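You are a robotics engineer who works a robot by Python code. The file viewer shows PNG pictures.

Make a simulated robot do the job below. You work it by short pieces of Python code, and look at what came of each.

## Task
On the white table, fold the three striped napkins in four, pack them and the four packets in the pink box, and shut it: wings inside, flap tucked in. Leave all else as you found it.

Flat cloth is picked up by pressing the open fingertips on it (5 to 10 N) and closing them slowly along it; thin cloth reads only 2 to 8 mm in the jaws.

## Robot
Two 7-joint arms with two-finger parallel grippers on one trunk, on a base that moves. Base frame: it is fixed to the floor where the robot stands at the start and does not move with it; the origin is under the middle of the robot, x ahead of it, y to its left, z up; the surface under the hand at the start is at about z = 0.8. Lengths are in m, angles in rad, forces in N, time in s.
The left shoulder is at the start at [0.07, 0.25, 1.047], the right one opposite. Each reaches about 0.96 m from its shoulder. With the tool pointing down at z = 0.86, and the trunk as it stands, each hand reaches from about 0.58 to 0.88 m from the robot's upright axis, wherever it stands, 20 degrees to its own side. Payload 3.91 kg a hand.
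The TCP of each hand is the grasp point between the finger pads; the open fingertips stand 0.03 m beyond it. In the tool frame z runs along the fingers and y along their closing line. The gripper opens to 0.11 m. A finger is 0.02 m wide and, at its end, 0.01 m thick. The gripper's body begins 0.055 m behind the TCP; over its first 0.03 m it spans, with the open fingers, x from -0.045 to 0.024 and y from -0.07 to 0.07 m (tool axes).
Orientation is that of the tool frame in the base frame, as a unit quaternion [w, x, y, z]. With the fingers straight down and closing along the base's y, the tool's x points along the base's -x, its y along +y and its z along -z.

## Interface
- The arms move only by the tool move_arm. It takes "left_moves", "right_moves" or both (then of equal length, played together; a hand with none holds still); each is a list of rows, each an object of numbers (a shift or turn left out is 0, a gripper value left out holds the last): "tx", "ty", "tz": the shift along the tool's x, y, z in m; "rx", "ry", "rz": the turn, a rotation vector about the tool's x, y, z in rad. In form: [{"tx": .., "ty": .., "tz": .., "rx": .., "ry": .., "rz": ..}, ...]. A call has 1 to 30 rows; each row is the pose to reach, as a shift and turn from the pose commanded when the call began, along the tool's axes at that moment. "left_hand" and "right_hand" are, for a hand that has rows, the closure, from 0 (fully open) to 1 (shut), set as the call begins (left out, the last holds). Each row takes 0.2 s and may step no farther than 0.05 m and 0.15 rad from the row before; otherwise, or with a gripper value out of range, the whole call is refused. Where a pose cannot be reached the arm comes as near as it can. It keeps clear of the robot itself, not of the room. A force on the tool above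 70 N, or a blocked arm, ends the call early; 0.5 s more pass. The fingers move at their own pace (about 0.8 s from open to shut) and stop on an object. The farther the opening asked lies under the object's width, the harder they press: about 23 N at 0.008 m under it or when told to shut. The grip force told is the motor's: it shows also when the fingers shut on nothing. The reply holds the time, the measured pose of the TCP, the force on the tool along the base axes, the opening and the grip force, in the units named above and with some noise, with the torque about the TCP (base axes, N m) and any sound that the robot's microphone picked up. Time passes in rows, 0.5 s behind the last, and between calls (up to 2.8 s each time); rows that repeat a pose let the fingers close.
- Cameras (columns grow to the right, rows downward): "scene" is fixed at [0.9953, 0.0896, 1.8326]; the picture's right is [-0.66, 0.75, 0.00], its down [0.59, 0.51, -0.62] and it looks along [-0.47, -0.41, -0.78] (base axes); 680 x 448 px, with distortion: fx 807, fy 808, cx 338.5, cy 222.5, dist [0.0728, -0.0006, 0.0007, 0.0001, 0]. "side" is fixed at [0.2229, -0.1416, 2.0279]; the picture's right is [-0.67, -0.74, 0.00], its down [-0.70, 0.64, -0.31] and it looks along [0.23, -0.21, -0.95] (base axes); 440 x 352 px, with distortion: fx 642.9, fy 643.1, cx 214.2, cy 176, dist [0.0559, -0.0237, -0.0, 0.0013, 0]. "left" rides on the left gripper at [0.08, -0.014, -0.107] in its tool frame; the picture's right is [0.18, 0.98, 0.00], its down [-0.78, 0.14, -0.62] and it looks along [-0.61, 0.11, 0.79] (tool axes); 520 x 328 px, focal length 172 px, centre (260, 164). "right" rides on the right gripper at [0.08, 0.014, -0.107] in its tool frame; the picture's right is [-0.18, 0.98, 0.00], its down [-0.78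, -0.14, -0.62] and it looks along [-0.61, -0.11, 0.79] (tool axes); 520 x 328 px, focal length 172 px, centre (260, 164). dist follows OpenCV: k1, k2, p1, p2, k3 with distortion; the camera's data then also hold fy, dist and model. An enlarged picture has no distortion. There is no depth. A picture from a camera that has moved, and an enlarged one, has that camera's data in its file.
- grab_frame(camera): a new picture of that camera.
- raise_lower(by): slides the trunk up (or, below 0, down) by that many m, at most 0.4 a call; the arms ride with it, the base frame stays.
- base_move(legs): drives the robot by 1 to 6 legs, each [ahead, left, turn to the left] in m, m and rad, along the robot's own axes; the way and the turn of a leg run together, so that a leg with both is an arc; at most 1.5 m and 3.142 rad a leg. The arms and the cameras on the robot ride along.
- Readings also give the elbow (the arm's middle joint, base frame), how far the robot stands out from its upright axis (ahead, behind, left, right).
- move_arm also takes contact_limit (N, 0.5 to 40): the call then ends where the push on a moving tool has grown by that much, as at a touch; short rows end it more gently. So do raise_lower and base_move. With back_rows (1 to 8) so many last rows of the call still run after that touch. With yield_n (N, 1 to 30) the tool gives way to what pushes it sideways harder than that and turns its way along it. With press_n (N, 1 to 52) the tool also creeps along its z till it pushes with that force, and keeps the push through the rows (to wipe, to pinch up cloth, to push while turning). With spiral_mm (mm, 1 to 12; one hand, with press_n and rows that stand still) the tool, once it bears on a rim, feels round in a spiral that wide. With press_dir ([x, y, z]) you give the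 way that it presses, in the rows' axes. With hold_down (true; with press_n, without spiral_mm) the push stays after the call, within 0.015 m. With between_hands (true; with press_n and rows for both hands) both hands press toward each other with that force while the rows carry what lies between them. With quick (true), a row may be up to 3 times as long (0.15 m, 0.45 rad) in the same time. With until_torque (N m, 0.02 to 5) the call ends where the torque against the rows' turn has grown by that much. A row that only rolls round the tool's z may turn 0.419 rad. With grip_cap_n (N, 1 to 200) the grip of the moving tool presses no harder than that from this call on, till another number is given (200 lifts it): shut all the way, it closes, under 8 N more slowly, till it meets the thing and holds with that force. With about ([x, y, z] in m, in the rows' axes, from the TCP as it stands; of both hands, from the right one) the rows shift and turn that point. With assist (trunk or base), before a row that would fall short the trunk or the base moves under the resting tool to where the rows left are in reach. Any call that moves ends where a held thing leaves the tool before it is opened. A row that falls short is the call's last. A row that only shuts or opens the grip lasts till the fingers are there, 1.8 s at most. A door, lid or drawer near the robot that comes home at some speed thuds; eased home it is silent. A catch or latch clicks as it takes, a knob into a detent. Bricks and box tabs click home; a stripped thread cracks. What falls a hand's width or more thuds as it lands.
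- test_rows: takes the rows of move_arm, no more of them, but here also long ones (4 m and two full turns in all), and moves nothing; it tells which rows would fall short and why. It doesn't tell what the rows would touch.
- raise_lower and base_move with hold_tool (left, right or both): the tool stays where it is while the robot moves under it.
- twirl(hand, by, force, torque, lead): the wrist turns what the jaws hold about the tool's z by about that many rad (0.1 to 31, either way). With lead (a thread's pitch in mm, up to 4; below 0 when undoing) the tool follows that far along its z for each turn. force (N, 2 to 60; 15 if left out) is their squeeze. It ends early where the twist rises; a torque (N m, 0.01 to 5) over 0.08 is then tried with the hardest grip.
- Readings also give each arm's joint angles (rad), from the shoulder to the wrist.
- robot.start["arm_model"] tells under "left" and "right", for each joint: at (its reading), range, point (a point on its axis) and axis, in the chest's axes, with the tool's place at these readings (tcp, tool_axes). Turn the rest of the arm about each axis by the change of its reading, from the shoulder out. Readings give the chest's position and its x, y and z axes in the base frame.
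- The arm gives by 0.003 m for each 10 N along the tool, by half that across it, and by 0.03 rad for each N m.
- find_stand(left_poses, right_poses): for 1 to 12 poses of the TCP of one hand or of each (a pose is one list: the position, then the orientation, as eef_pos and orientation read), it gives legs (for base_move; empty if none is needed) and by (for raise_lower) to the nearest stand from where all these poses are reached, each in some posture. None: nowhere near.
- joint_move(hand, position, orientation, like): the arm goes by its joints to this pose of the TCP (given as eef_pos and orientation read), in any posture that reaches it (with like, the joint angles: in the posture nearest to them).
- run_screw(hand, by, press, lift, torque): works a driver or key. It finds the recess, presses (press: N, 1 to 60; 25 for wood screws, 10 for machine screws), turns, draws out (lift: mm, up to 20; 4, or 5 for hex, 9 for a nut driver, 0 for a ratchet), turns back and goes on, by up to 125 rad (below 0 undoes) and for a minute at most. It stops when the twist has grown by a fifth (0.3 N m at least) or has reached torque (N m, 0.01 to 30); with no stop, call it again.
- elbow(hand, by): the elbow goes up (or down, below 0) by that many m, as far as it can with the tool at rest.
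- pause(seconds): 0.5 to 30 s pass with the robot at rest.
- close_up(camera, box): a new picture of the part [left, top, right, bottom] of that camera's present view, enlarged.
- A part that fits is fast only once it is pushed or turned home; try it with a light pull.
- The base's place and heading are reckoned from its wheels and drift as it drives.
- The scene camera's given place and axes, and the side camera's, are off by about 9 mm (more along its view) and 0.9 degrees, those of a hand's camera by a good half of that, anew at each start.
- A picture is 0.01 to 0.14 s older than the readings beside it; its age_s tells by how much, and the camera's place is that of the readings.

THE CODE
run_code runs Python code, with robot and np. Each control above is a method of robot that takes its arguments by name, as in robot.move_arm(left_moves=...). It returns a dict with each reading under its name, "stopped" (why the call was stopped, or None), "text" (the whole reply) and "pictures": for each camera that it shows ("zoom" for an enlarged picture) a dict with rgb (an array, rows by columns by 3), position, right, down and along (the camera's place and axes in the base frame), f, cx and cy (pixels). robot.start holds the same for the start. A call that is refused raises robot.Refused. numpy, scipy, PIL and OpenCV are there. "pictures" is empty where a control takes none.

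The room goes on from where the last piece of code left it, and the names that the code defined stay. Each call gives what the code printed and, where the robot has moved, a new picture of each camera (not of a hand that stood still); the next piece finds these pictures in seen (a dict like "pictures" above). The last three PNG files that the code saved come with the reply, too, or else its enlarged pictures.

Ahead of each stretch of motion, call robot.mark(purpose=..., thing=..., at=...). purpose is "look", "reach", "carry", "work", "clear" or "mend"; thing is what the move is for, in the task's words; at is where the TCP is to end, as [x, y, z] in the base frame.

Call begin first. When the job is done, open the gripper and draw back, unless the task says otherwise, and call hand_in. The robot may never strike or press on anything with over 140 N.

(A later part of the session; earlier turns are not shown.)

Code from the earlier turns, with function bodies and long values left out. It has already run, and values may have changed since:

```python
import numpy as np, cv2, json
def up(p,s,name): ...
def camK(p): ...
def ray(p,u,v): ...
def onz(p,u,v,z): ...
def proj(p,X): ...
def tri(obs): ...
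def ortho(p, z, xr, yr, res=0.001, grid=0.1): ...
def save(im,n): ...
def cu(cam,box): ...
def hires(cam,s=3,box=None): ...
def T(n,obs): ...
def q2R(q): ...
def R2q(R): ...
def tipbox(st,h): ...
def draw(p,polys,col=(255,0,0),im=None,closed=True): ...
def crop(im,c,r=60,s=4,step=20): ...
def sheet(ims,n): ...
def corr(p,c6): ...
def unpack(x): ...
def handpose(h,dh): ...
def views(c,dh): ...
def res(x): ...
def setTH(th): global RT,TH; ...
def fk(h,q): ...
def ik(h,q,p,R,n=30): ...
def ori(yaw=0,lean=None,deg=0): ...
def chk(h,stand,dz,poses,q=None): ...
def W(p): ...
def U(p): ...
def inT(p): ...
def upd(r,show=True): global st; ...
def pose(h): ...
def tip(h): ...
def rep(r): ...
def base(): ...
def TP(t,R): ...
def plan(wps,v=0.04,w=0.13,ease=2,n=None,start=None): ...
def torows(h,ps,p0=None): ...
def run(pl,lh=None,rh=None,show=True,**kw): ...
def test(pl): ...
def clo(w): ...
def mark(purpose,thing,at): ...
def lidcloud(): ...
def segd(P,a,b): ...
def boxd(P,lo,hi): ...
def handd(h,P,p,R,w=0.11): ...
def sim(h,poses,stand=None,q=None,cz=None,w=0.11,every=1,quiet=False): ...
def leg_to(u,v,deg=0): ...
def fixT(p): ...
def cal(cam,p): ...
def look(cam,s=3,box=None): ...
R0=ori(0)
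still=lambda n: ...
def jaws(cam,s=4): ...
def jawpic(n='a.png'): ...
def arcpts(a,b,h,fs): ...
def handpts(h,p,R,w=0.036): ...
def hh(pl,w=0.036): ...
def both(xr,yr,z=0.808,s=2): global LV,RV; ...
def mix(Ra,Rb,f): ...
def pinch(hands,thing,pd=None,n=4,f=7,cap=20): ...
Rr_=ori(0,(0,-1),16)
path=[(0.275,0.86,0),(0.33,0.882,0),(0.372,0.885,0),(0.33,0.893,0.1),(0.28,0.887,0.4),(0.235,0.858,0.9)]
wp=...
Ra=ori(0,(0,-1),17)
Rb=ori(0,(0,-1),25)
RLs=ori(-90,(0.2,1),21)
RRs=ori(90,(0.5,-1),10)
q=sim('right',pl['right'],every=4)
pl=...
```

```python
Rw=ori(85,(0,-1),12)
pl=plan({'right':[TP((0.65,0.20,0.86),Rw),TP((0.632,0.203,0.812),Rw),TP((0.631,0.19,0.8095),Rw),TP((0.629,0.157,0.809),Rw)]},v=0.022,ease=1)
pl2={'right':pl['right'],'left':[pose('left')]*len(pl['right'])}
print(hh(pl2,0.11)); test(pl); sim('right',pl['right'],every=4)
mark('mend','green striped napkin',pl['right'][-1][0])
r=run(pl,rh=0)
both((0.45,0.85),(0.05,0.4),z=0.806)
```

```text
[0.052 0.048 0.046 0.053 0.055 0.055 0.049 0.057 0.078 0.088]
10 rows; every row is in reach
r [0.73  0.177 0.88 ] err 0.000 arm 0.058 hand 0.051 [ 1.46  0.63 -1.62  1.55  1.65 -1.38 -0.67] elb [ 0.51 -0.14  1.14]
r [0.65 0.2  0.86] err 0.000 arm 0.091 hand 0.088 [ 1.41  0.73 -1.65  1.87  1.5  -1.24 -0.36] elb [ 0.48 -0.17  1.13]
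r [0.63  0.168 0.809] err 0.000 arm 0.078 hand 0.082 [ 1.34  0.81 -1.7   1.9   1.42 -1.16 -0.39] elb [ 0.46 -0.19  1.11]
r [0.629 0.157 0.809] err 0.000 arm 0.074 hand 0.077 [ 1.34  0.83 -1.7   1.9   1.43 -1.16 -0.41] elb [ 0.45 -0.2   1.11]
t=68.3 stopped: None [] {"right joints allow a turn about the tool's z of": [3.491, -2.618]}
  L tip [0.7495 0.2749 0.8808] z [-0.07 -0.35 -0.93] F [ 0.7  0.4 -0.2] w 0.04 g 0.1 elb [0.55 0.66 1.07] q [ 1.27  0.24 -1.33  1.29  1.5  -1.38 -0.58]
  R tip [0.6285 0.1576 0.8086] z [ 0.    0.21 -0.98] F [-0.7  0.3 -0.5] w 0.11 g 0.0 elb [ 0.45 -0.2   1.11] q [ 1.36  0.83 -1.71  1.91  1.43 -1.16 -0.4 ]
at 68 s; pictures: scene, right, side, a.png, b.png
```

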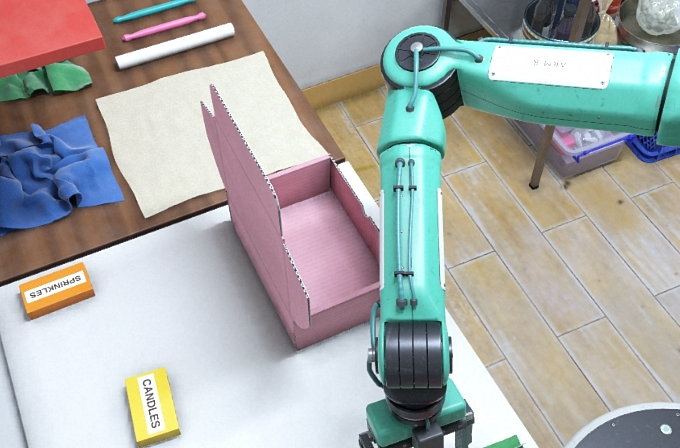

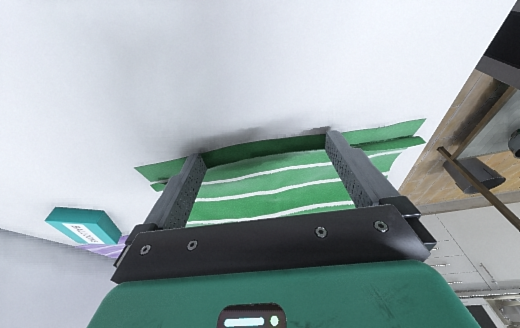

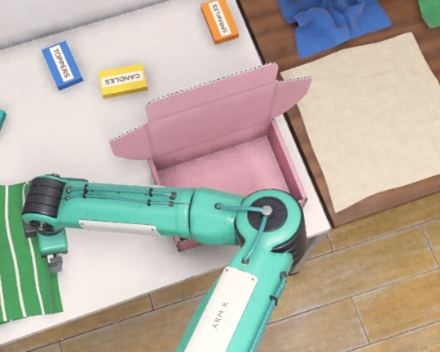

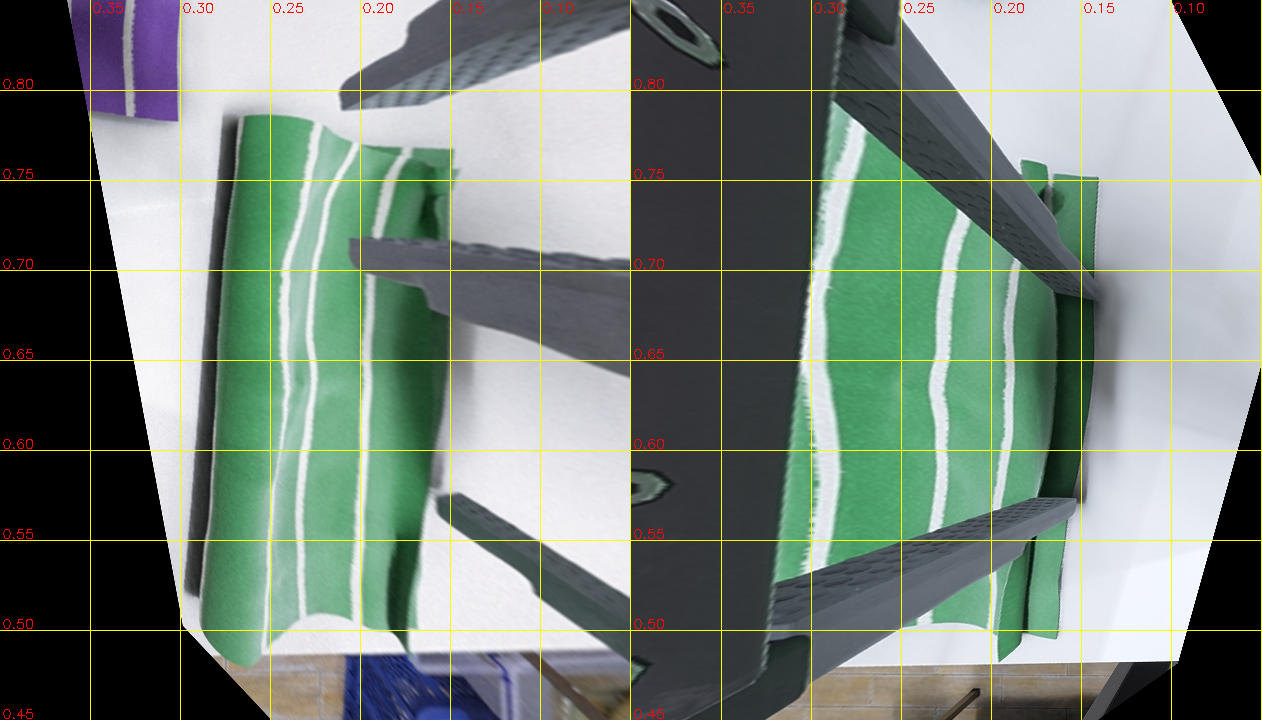

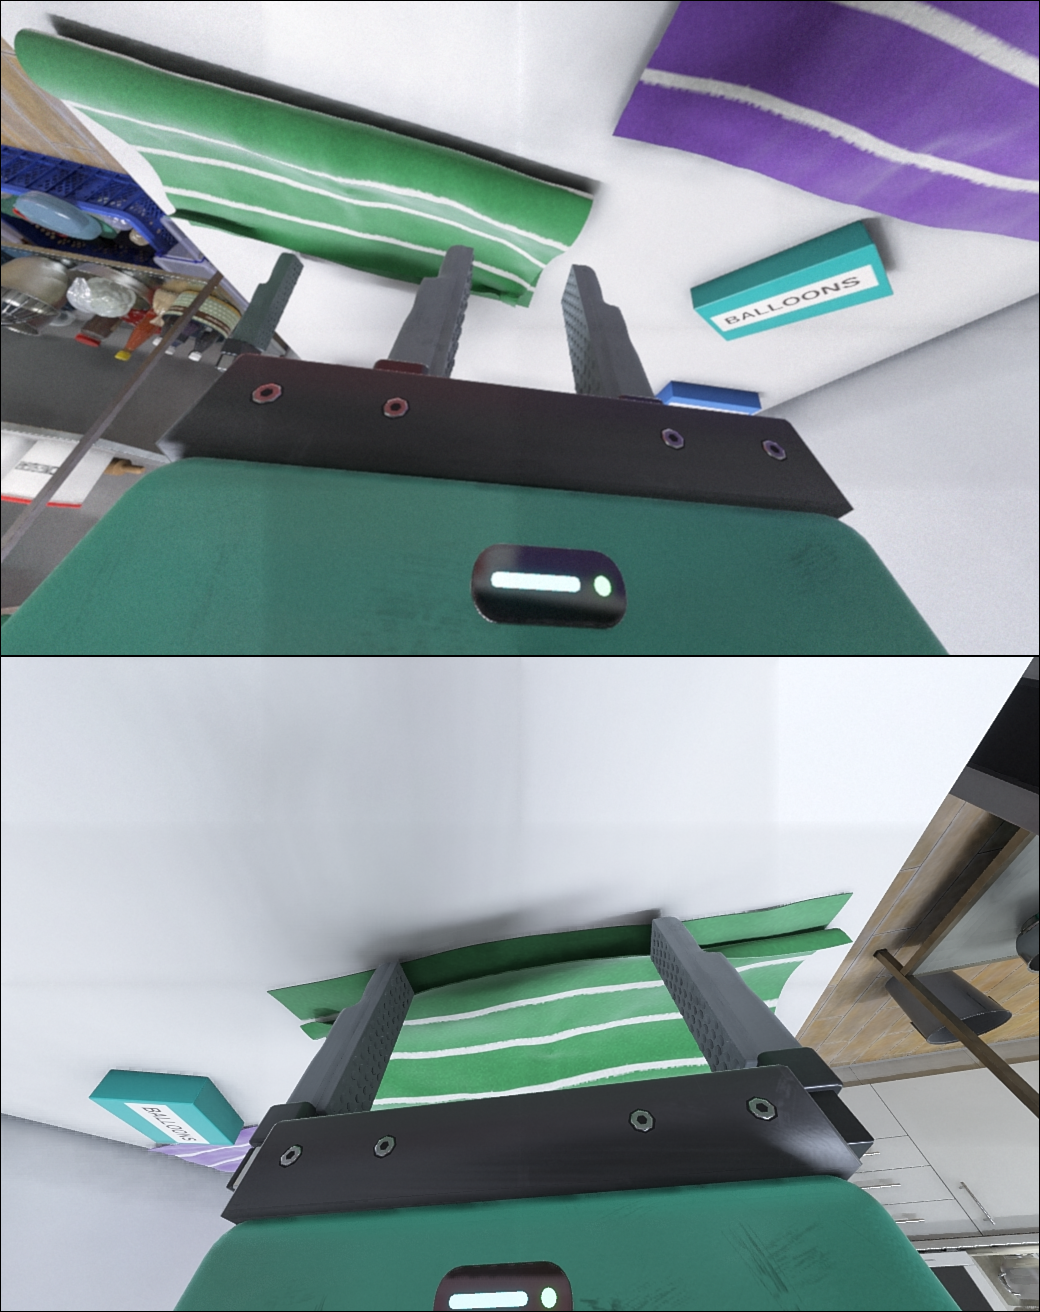

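```python
pl=plan({'right':[TP((0.629,0.16,0.835),Rw),TP((0.632,0.205,0.835),Rw),TP((0.632,0.212,0.8045),Rw)]},v=0.025,ease=1)
mark('mend','green striped napkin',TP((0.631,0.192,0.804),Rw)[0])
r=run(pl)
t0=tip('right'); pdw=[float(x) for x in Rw.T@[0,0,-1]]
ps=[TP(t0,Rw)]*3+[TP(t0+np.array([-0.001,-0.019,0])*f,Rw) for f in(.2,.45,.7,.9,1)]
r=upd(robot.move_arm(right_moves=torows('right',ps),press_n=2,press_dir=pdw))
both((0.45,0.85),(0.05,0.4),z=0.806)
```

```text
t=70.0 stopped: None [] {"right joints allow a turn about the tool's z of": [3.316, -2.618]}
  L tip [0.7494 0.2748 0.8808] z [-0.07 -0.35 -0.93] F [ 0.4  0.4 -0.1] w 0.04 g 0.0 elb [0.55 0.66 1.07] q [ 1.27  0.24 -1.33  1.29  1.5  -1.38 -0.58]
  R tip [0.6325 0.2112 0.8043] z [ 0.    0.21 -0.98] F [-0.6 -0.  -0.2] w 0.11 g 0.2 elb [ 0.48 -0.16  1.1 ] q [ 1.34  0.7  -1.69  1.87  1.39 -1.18 -0.31]
t=71.9 stopped: None [] {"right joints allow a turn about the tool's z of": [3.316, -2.618]}
  L tip [0.7493 0.2748 0.8808] z [-0.07 -0.35 -0.93] F [ 0.3  0.5 -0.1] w 0.04 g 0.1 elb [0.55 0.66 1.07] q [ 1.27  0.24 -1.33  1.29  1.5  -1.38 -0.58]
  R tip [0.6313 0.1921 0.8038] z [ 0.    0.21 -0.98] F [-0.6  0.6  2.4] w 0.11 g 0.1 elb [ 0.47 -0.18  1.1 ] q [ 1.33  0.75 -1.69  1.88  1.39 -1.17 -0.34]
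at 72 s; pictures: scene, right, side, a.png, b.png
```

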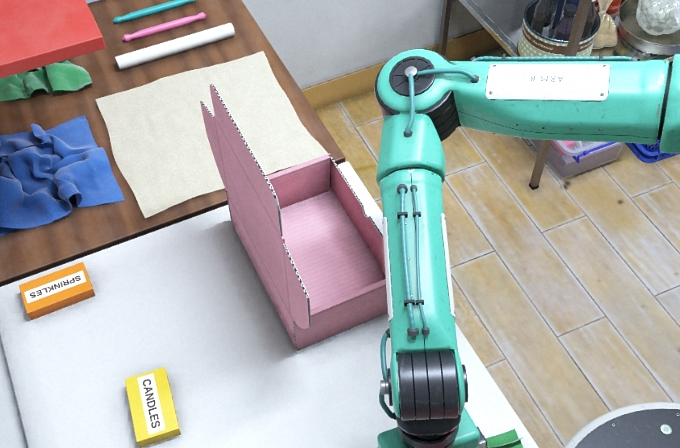

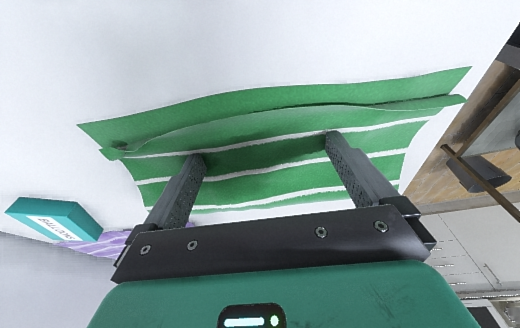

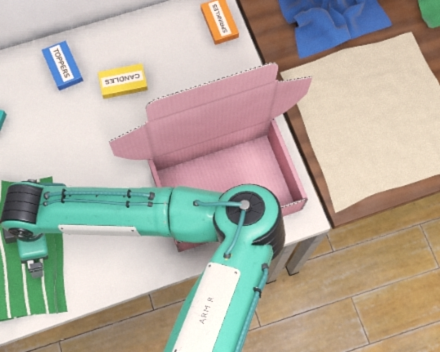

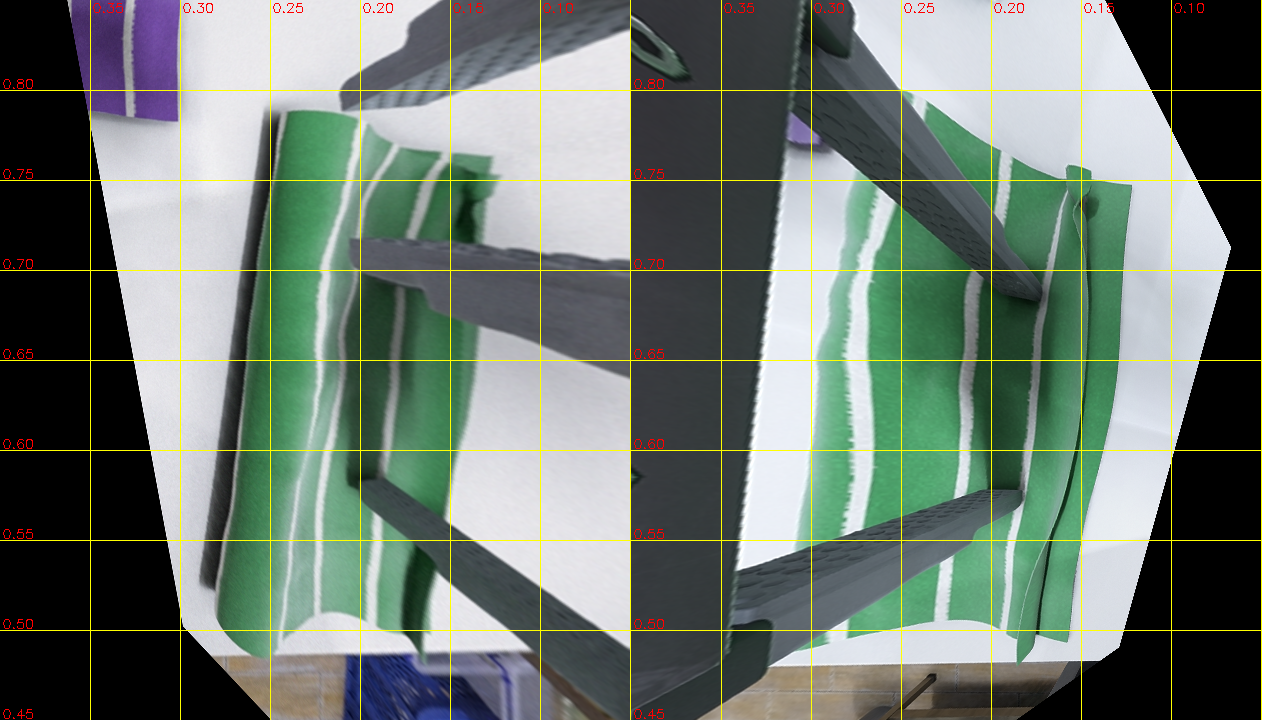

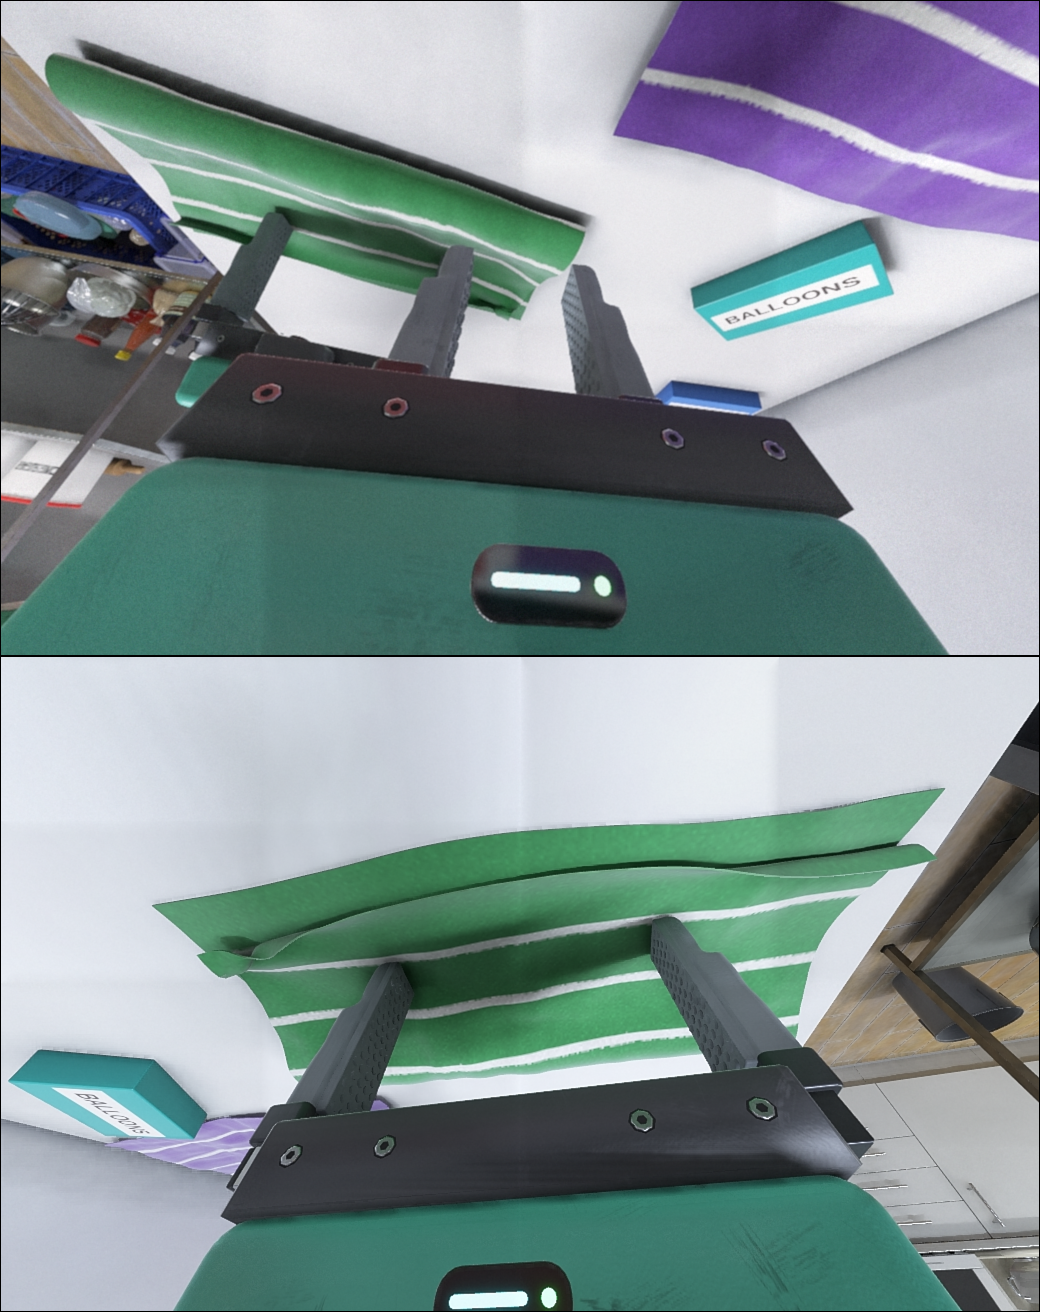

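```python
Rg=ori(-6,(0,1),8)
pl=plan({'left':[TP((0.748,0.24,0.89),ori(-50,(0,1),14)),TP((0.738,0.152,0.85),Rg)],'right':[TP((0.60,0.19,0.86),ori(55,(0,-1),6)),TP((0.517,0.18,0.85),Rg)]},w=0.14)
print(hh(pl,0.06)); test(pl); sim('left',pl['left'],every=5,w=.04)
mark('mend','green striped napkin',pl['left'][-1][0])
t0=tip('right')
pl=plan({'left':[TP((0.749,0.27,0.883),ori(-83,(0.2,1),20)),TP((0.748,0.24,0.89),ori(-50,(0,1),14)),TP((0.738,0.152,0.85),Rg)],'right':[TP(t0+[0,0,0.035],Rw),TP((0.59,0.19,0.865),ori(55,(0,-1),6)),TP((0.517,0.18,0.85),Rg)]},w=0.14)
print(hh(pl,0.08))
r=run({h:pl[h] for h in pl},lh=clo(0.03))
both((0.45,0.85),(0.05,0.4),z=0.806); jawpic('c.png')
```

```text
[0.066 0.063 0.052 0.048 0.05  0.048 0.046 0.048 0.054 0.043 0.035 0.035 0.043 0.052 0.058]
15 rows; every row is in reach
l [0.749 0.273 0.882] err 0.000 arm 0.322 hand 0.269 [ 1.27  0.23 -1.33  1.3   1.49 -1.38 -0.52] elb [0.56 0.65 1.07]
l [0.748 0.241 0.89 ] err 0.000 arm 0.271 hand 0.206 [ 1.31  0.14 -1.37  1.27  1.39 -1.43  0.21] elb [0.56 0.62 1.08]
l [0.743 0.19  0.874] err 0.000 arm 0.204 hand 0.145 [ 1.31 -0.01 -1.39  1.14  1.32 -1.46  0.73] elb [0.56 0.55 1.08]
l [0.738 0.152 0.85 ] err 0.000 arm 0.154 hand 0.106 [ 1.28 -0.14 -1.41  0.99  1.29 -1.46  1.  ] elb [0.56 0.51 1.07]
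[0.062 0.062 0.052 0.051 0.054 0.052 0.054 0.06  0.064 0.052 0.044 0.042 0.047 0.054 0.058]
t=75.4 stopped: None [] {"left joints allow a turn about the tool's z of": [4.014, -2.094], "right joints allow a turn about the tool's z of": [1.396, -4.712]}
  L tip [0.7384 0.1518 0.8498] z [-0.   -0.14 -0.99] F [0.4 0.2 0.2] w 0.0292 g 0.0 elb [0.55 0.51 1.07] q [ 1.3  -0.14 -1.42  0.98  1.3  -1.45  0.99]
  R tip [0.5173 0.1802 0.8499] z [-0.01 -0.14 -0.99] F [-0.3 -0.1 -0.5] w 0.11 g 0.0 elb [ 0.49 -0.15  1.12] q [ 1.38  0.67 -1.7   2.2   1.31 -1.61  1.66]
at 75 s; pictures: scene, right, left, side, a.png, b.png, c.png
```

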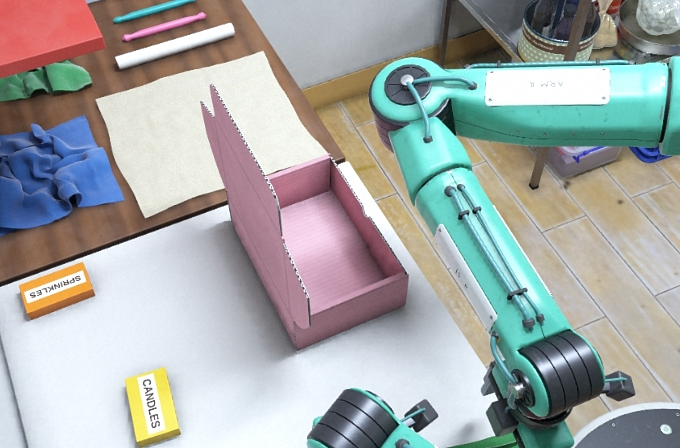

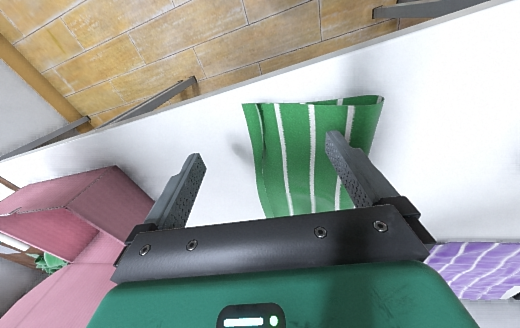

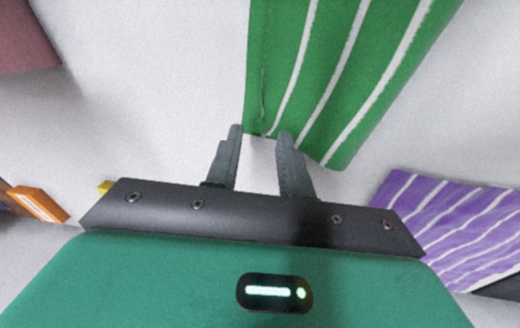

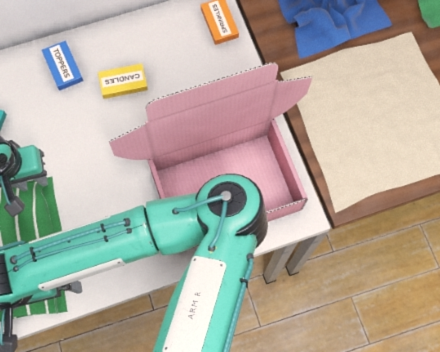

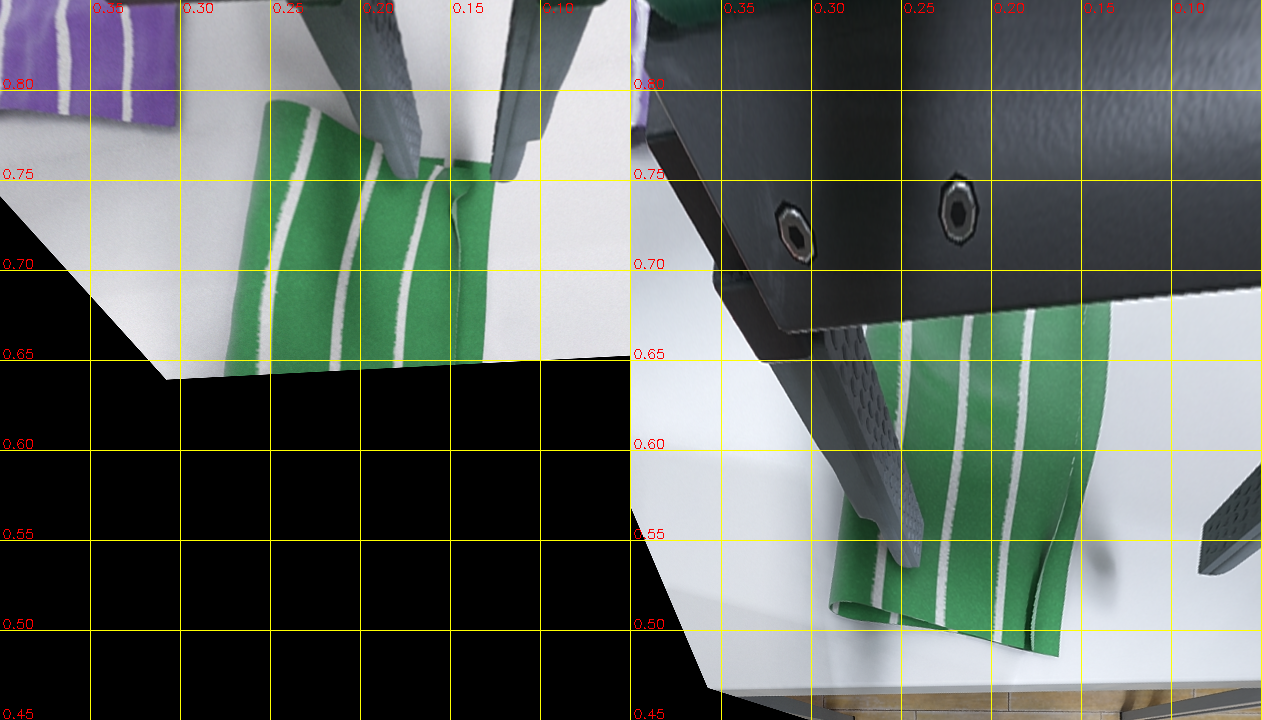

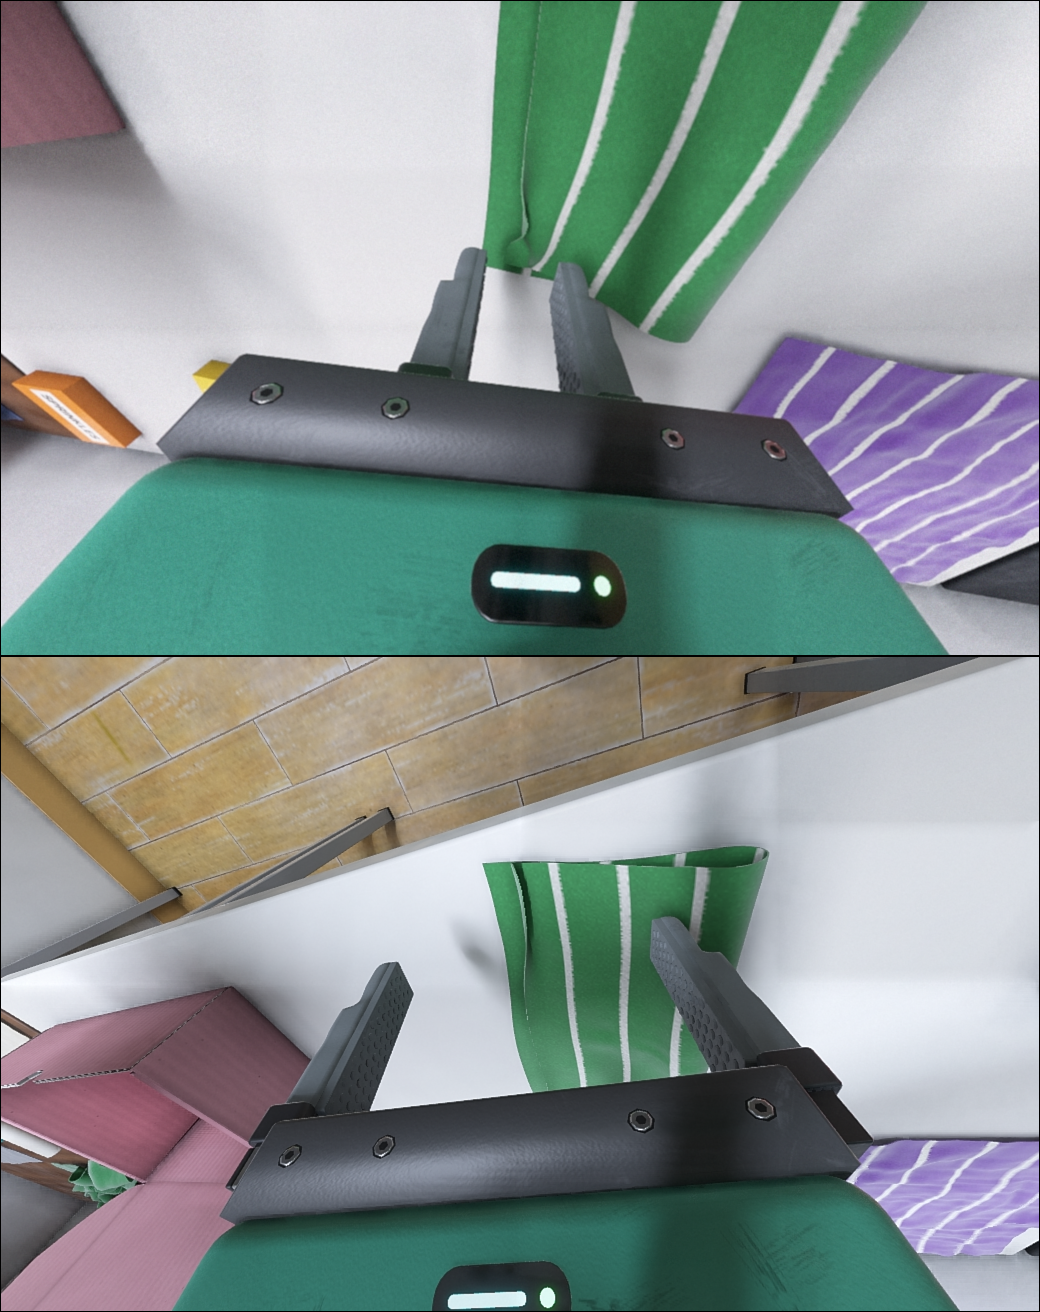

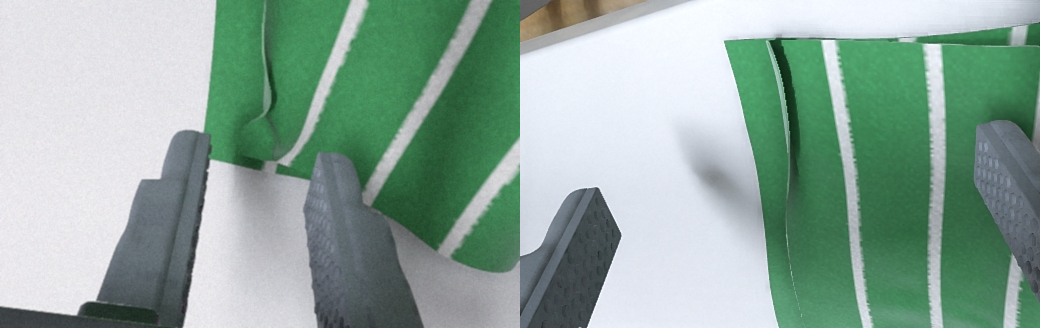

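```python
Rg=ori(-7,(0,1),4)
pl=plan({'left':[TP((0.738,0.150,0.835),Rg),TP((0.738,0.149,0.8105),Rg)],'right':[TP((0.510,0.178,0.835),Rg),TP((0.510,0.177,0.808),Rg)]},v=0.016,ease=1)
mark('mend','green striped napkin',pl['left'][-1][0])
r=run(pl,lh=clo(0.026),rh=clo(0.026))
r=upd(robot.move_arm(left_moves=still(2),right_moves=still(2),left_hand=1,right_hand=1,grip_cap_n=8))
jawpic('c.png')
```

```text
t=76.6 stopped: None [] {"left joints allow a turn about the tool's z of": [3.84, -2.094], "right joints allow a turn about the tool's z of": [1.396, -4.712]}
  L tip [0.7382 0.1486 0.8104] z [ 0.   -0.07 -1.  ] F [0.2 0.5 0. ] w 0.026 g 0.0 elb [0.54 0.48 1.06] q [ 1.26 -0.2  -1.46  0.87  1.26 -1.44  0.95]
  R tip [0.5103 0.1772 0.8078] z [ 0.   -0.07 -1.  ] F [ 0.   0.4 -0.5] w 0.07 g 0.0 elb [ 0.47 -0.17  1.09] q [ 1.29  0.72 -1.72  2.2   1.19 -1.5   1.65]
t=81.2 stopped: None [] {'left_mean force': [0.29, 0.23, 0.3], 'right_mean force': [-0.09, 0.18, -0.34], "left joints allow a turn about the tool's z of": [3.84, -2.094], "right joints allow a turn about the tool's z of": [1.396, -4.712]}
  L tip [0.738  0.1491 0.81  ] z [ 0.   -0.07 -1.  ] F [0.3 0.2 0.6] w 0.002 g 12.4 elb [0.54 0.48 1.06] q [ 1.26 -0.2  -1.46  0.87  1.26 -1.44  0.95]
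  R tip [0.5105 0.1778 0.8089] z [ 0.   -0.07 -1.  ] F [-0.3 -0.1 -0.4] w 0.0016 g 6.5 elb [ 0.47 -0.17  1.09] q [ 1.29  0.72 -1.72  2.2   1.19 -1.5   1.65]
at 81 s; pictures: scene, right, left, side, c.png
```

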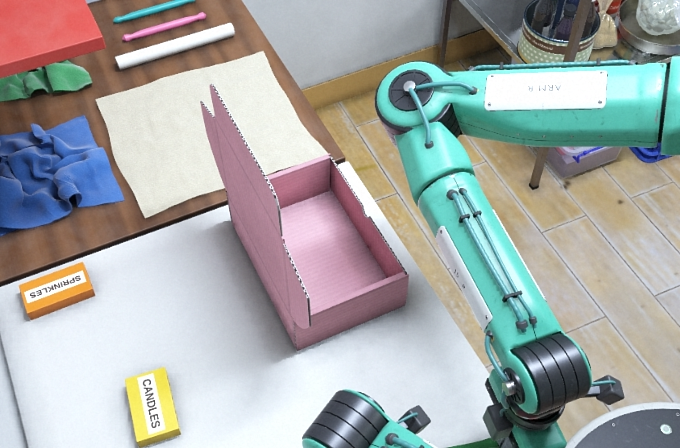

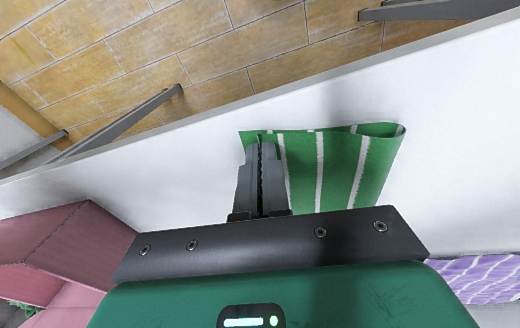

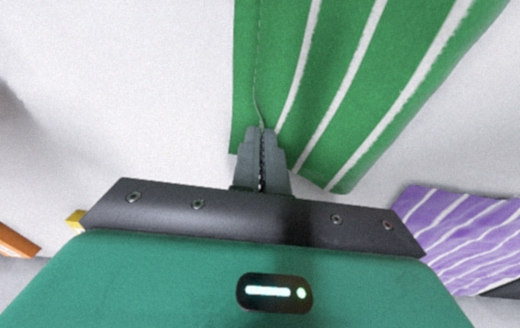

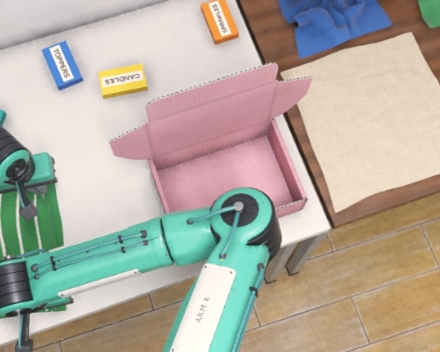

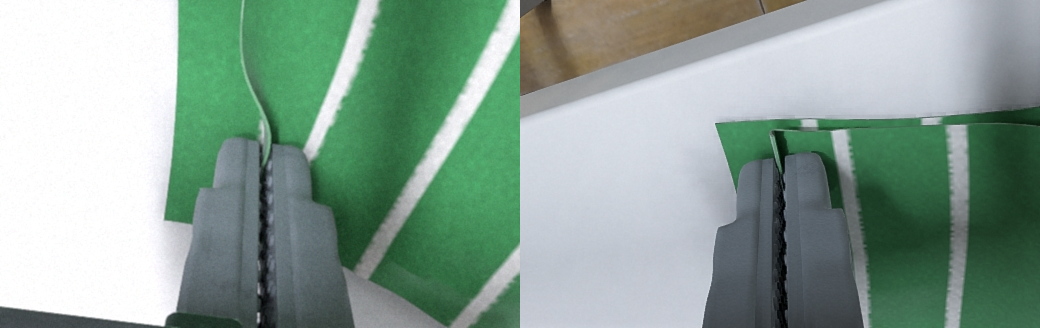

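```python
Rg2=ori(-7)
pl=plan({'left':[TP((0.738,0.152,0.842),Rg),TP((0.736,0.134,0.836),Rg2),TP((0.735,0.126,0.816),Rg2)],'right':[TP((0.510,0.181,0.84),Rg),TP((0.508,0.165,0.833),Rg2),TP((0.507,0.158,0.813),Rg2)]},v=0.015,ease=1); test(pl)
mark('mend','green striped napkin',pl['left'][-1][0])
r=run(pl)
both((0.45,0.85),(0.05,0.4),z=0.804); jawpic('c.png')
```

```text
7 rows; every row is in reach
t=83.1 stopped: None [] {"left joints allow a turn about the tool's z of": [3.84, -2.094], "right joints allow a turn about the tool's z of": [1.571, -4.712]}
  L tip [0.7351 0.1264 0.8165] z [-0. -0. -1.] F [-0.2  0.3  0.3] w 0.002 g 12.2 elb [0.53 0.44 1.07] q [ 1.28 -0.31 -1.46  0.74  1.24 -1.49  0.92]
  R tip [0.5064 0.158  0.8129] z [-0.01 -0.   -1.  ] F [-0.5  0.2 -0.3] w 0.0016 g 7.4 elb [ 0.44 -0.2   1.1 ] q [ 1.29  0.83 -1.71  2.24  1.2  -1.43  1.58]
at 83 s; pictures: scene, right, left, side, a.png, b.png, c.png
```

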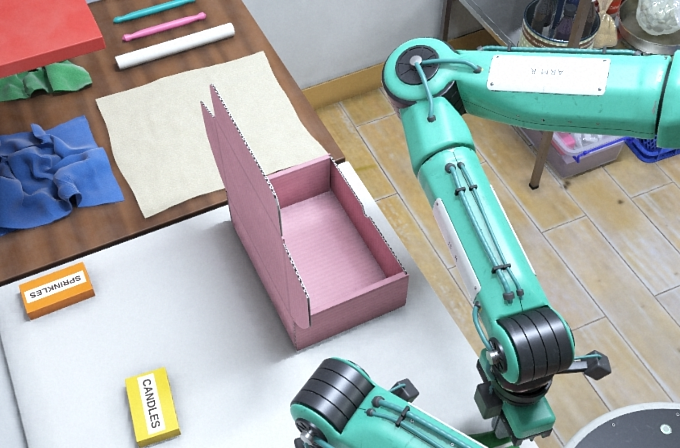

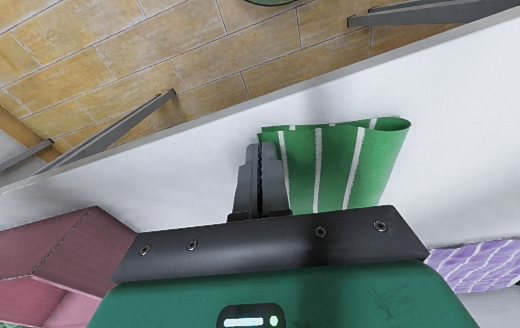

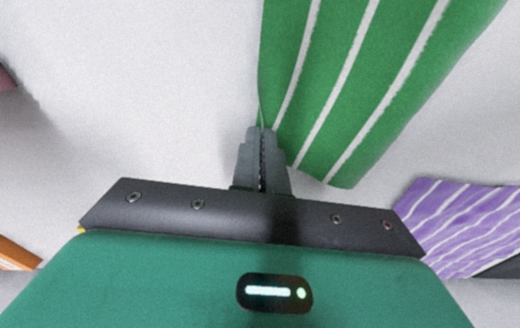

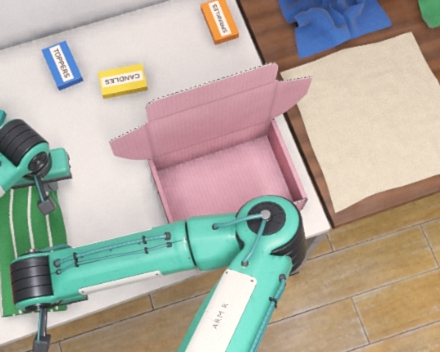

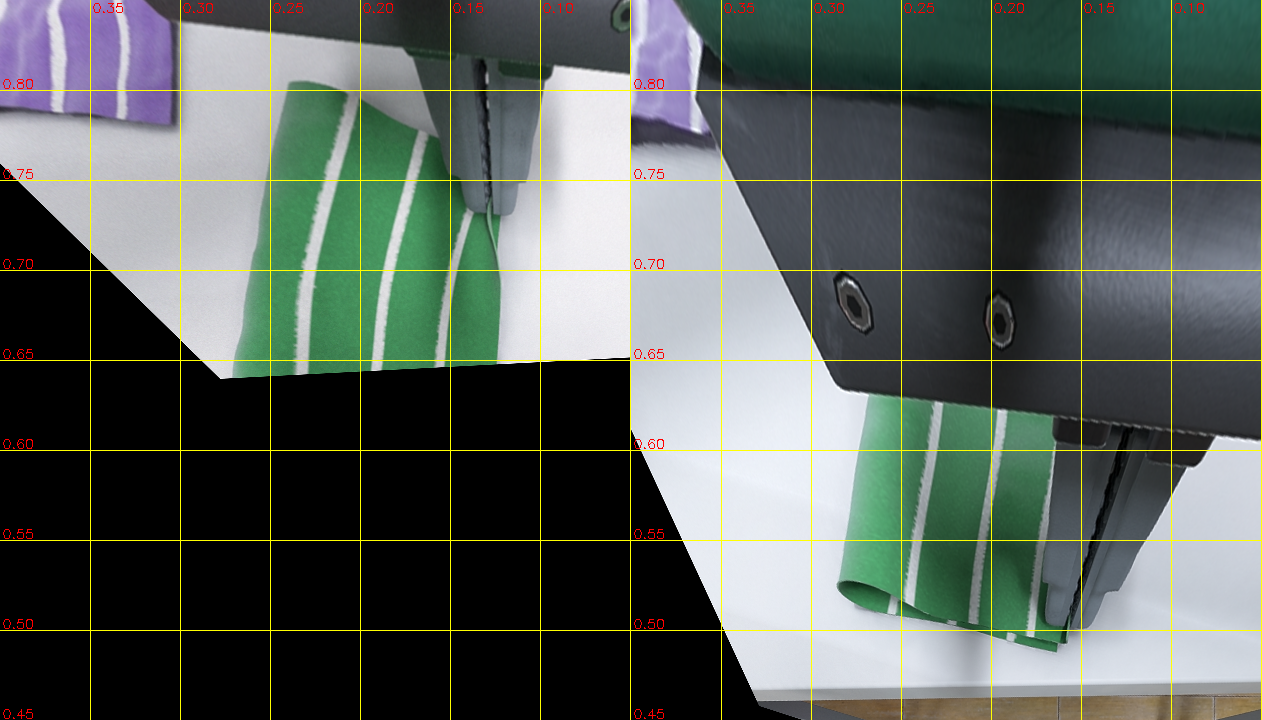

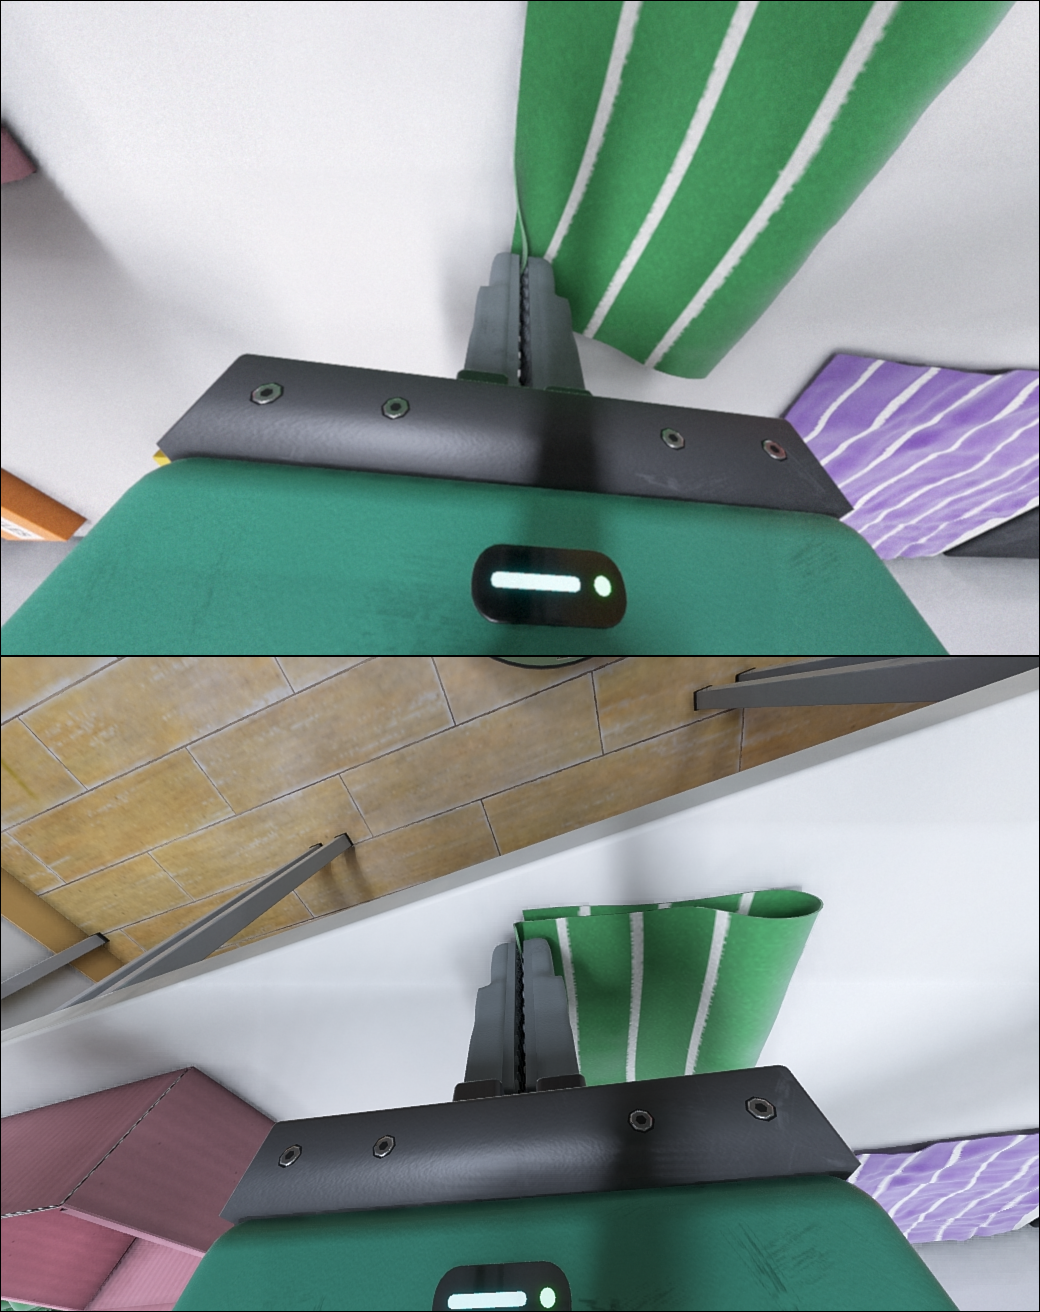

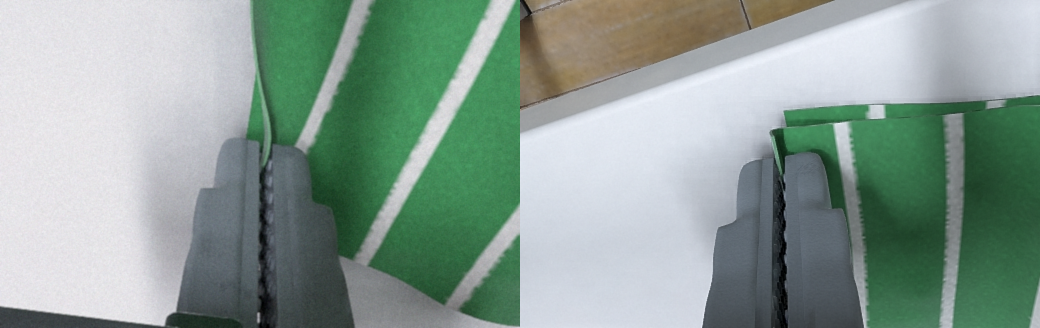

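```python
mark('clear','green striped napkin',(0.75,0.25,0.91))
r=upd(robot.move_arm(left_moves=still(1),right_moves=still(1),left_hand=clo(0.02),right_hand=clo(0.02),grip_cap_n=200),False)
RLs=ori(-98,(0.25,1),27);RRs=ori(82,(1,-0.5),3)
pl=plan({'left':[TP((0.736,0.128,0.85),Rg2),TP((0.745,0.22,0.895),ori(-50,(0,1),12)),TP((0.755,0.245,0.87),RLs)],
         'right':[TP((0.507,0.158,0.85),Rg2),TP((0.56,0.165,0.89),ori(40,(0,-1),2)),TP((0.735,0.155,0.885),RRs)]},w=0.14)
print(hh(pl)); test(pl); q=sim('right',pl['right'],every=4);sim('left',pl['left'],every=4)
sim('right',[TP((0.745,0.15,0.805),RRs),TP((0.69,0.157,0.87),RRs)],q=q)
```

```text
[0.064 0.064 0.058 0.057 0.066 0.079 0.077 0.072 0.065 0.049 0.038 0.039 0.043 0.042 0.043]
15 rows; every row is in reach
r [0.506 0.157 0.826] err 0.000 arm 0.156 hand 0.152 [ 1.3   0.84 -1.7   2.26  1.23 -1.44  1.58] elb [ 0.45 -0.2   1.1 ]
r [0.526 0.162 0.881] err 0.000 arm 0.169 hand 0.158 [ 1.42  0.84 -1.65  2.26  1.38 -1.47  1.12] elb [ 0.45 -0.2   1.14]
r [0.58  0.165 0.89 ] err 0.000 arm 0.138 hand 0.132 [ 1.47  0.8  -1.65  2.1   1.45 -1.45  0.46] elb [ 0.46 -0.19  1.15]
r [0.698 0.158 0.887] err 0.000 arm 0.076 hand 0.060 [ 1.48  0.67 -1.64  1.69  1.54 -1.46 -0.29] elb [ 0.5  -0.15  1.15]
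r [0.735 0.155 0.885] err 0.000 arm 0.062 hand 0.050 [ 1.48  0.62 -1.64  1.55  1.56 -1.46 -0.5 ] elb [ 0.51 -0.13  1.15]
l [0.735 0.126 0.828] err 0.000 arm 0.096 hand 0.069 [ 1.29 -0.31 -1.46  0.75  1.25 -1.51  0.93] elb [0.54 0.44 1.08]
l [0.741 0.174 0.884] err 0.000 arm 0.178 hand 0.121 [ 1.33 -0.09 -1.4   1.07  1.3  -1.52  0.62] elb [0.56 0.53 1.09]
l [0.747 0.228 0.895] err 0.000 arm 0.263 hand 0.198 [ 1.31  0.11 -1.35  1.25  1.39 -1.43  0.07] elb [0.56 0.61 1.08]
l [0.754 0.245 0.879] err 0.000 arm 0.309 hand 0.250 [ 1.24  0.19 -1.3   1.24  1.5  -1.35 -0.6 ] elb [0.55 0.64 1.05]
l [0.755 0.245 0.87 ] err 0.000 arm 0.315 hand 0.257 [ 1.22  0.18 -1.28  1.21  1.53 -1.34 -0.78] elb [0.55 0.63 1.05]
r [0.745 0.15  0.805] err 0.000 arm 0.026 hand 0.046 [ 1.38  0.58 -1.68  1.45  1.49 -1.35 -0.55] elb [ 0.51 -0.12  1.11]
r [0.69  0.157 0.87 ] err 0.000 arm 0.077 hand 0.053 [ 1.46  0.67 -1.65  1.71  1.52 -1.44 -0.4 ] elb [ 0.5  -0.15  1.14]
at 84 s; pictures: scene, right, left, side
```

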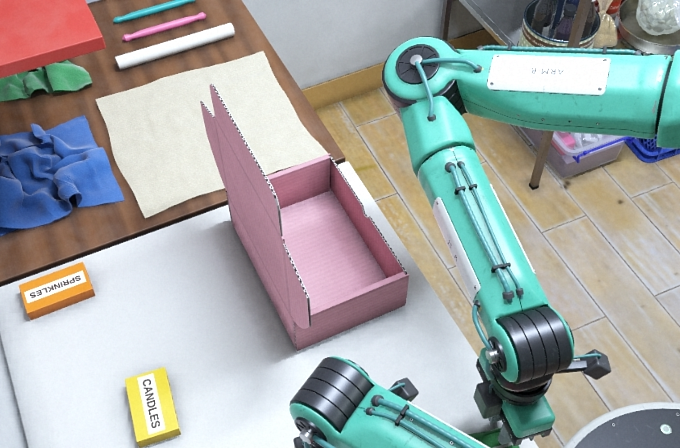

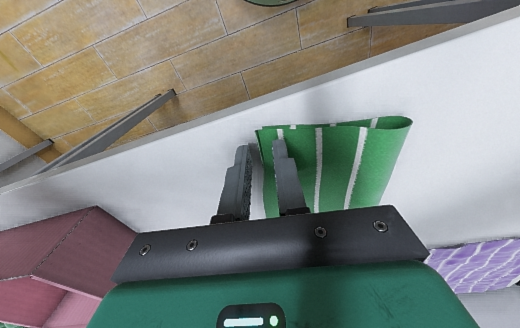

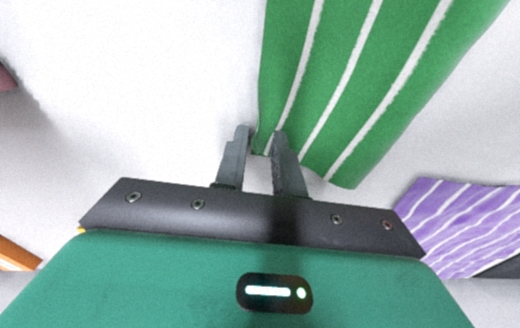

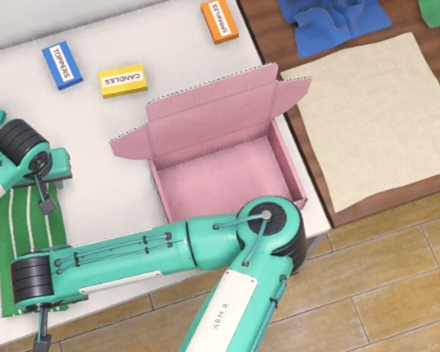

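```python
mark('reach','green striped napkin',pl['left'][-1][0])
r=run(pl,lh=clo(0.04),rh=clo(0.04))
both((0.45,0.85),(0.05,0.4),z=0.806)
```

```text
t=87.1 stopped: None [] {"left joints allow a turn about the tool's z of": [2.094, -3.84], "right joints allow a turn about the tool's z of": [3.491, -2.443]}
  L tip [0.7538 0.246  0.8704] z [-0.1  -0.44 -0.89] F [ 0.3  0.4 -0.5] w 0.04 g 0.1 elb [0.55 0.64 1.05] q [ 1.24  0.19 -1.3   1.22  1.54 -1.33 -0.77]
  R tip [0.7357 0.1568 0.8856] z [-0.04  0.02 -1.  ] F [-0.3  0.5 -0.1] w 0.0396 g 0.1 elb [ 0.51 -0.13  1.15] q [ 1.5   0.61 -1.64  1.55  1.56 -1.47 -0.5 ]
at 87 s; pictures: scene, right, left, side, a.png, b.png
```

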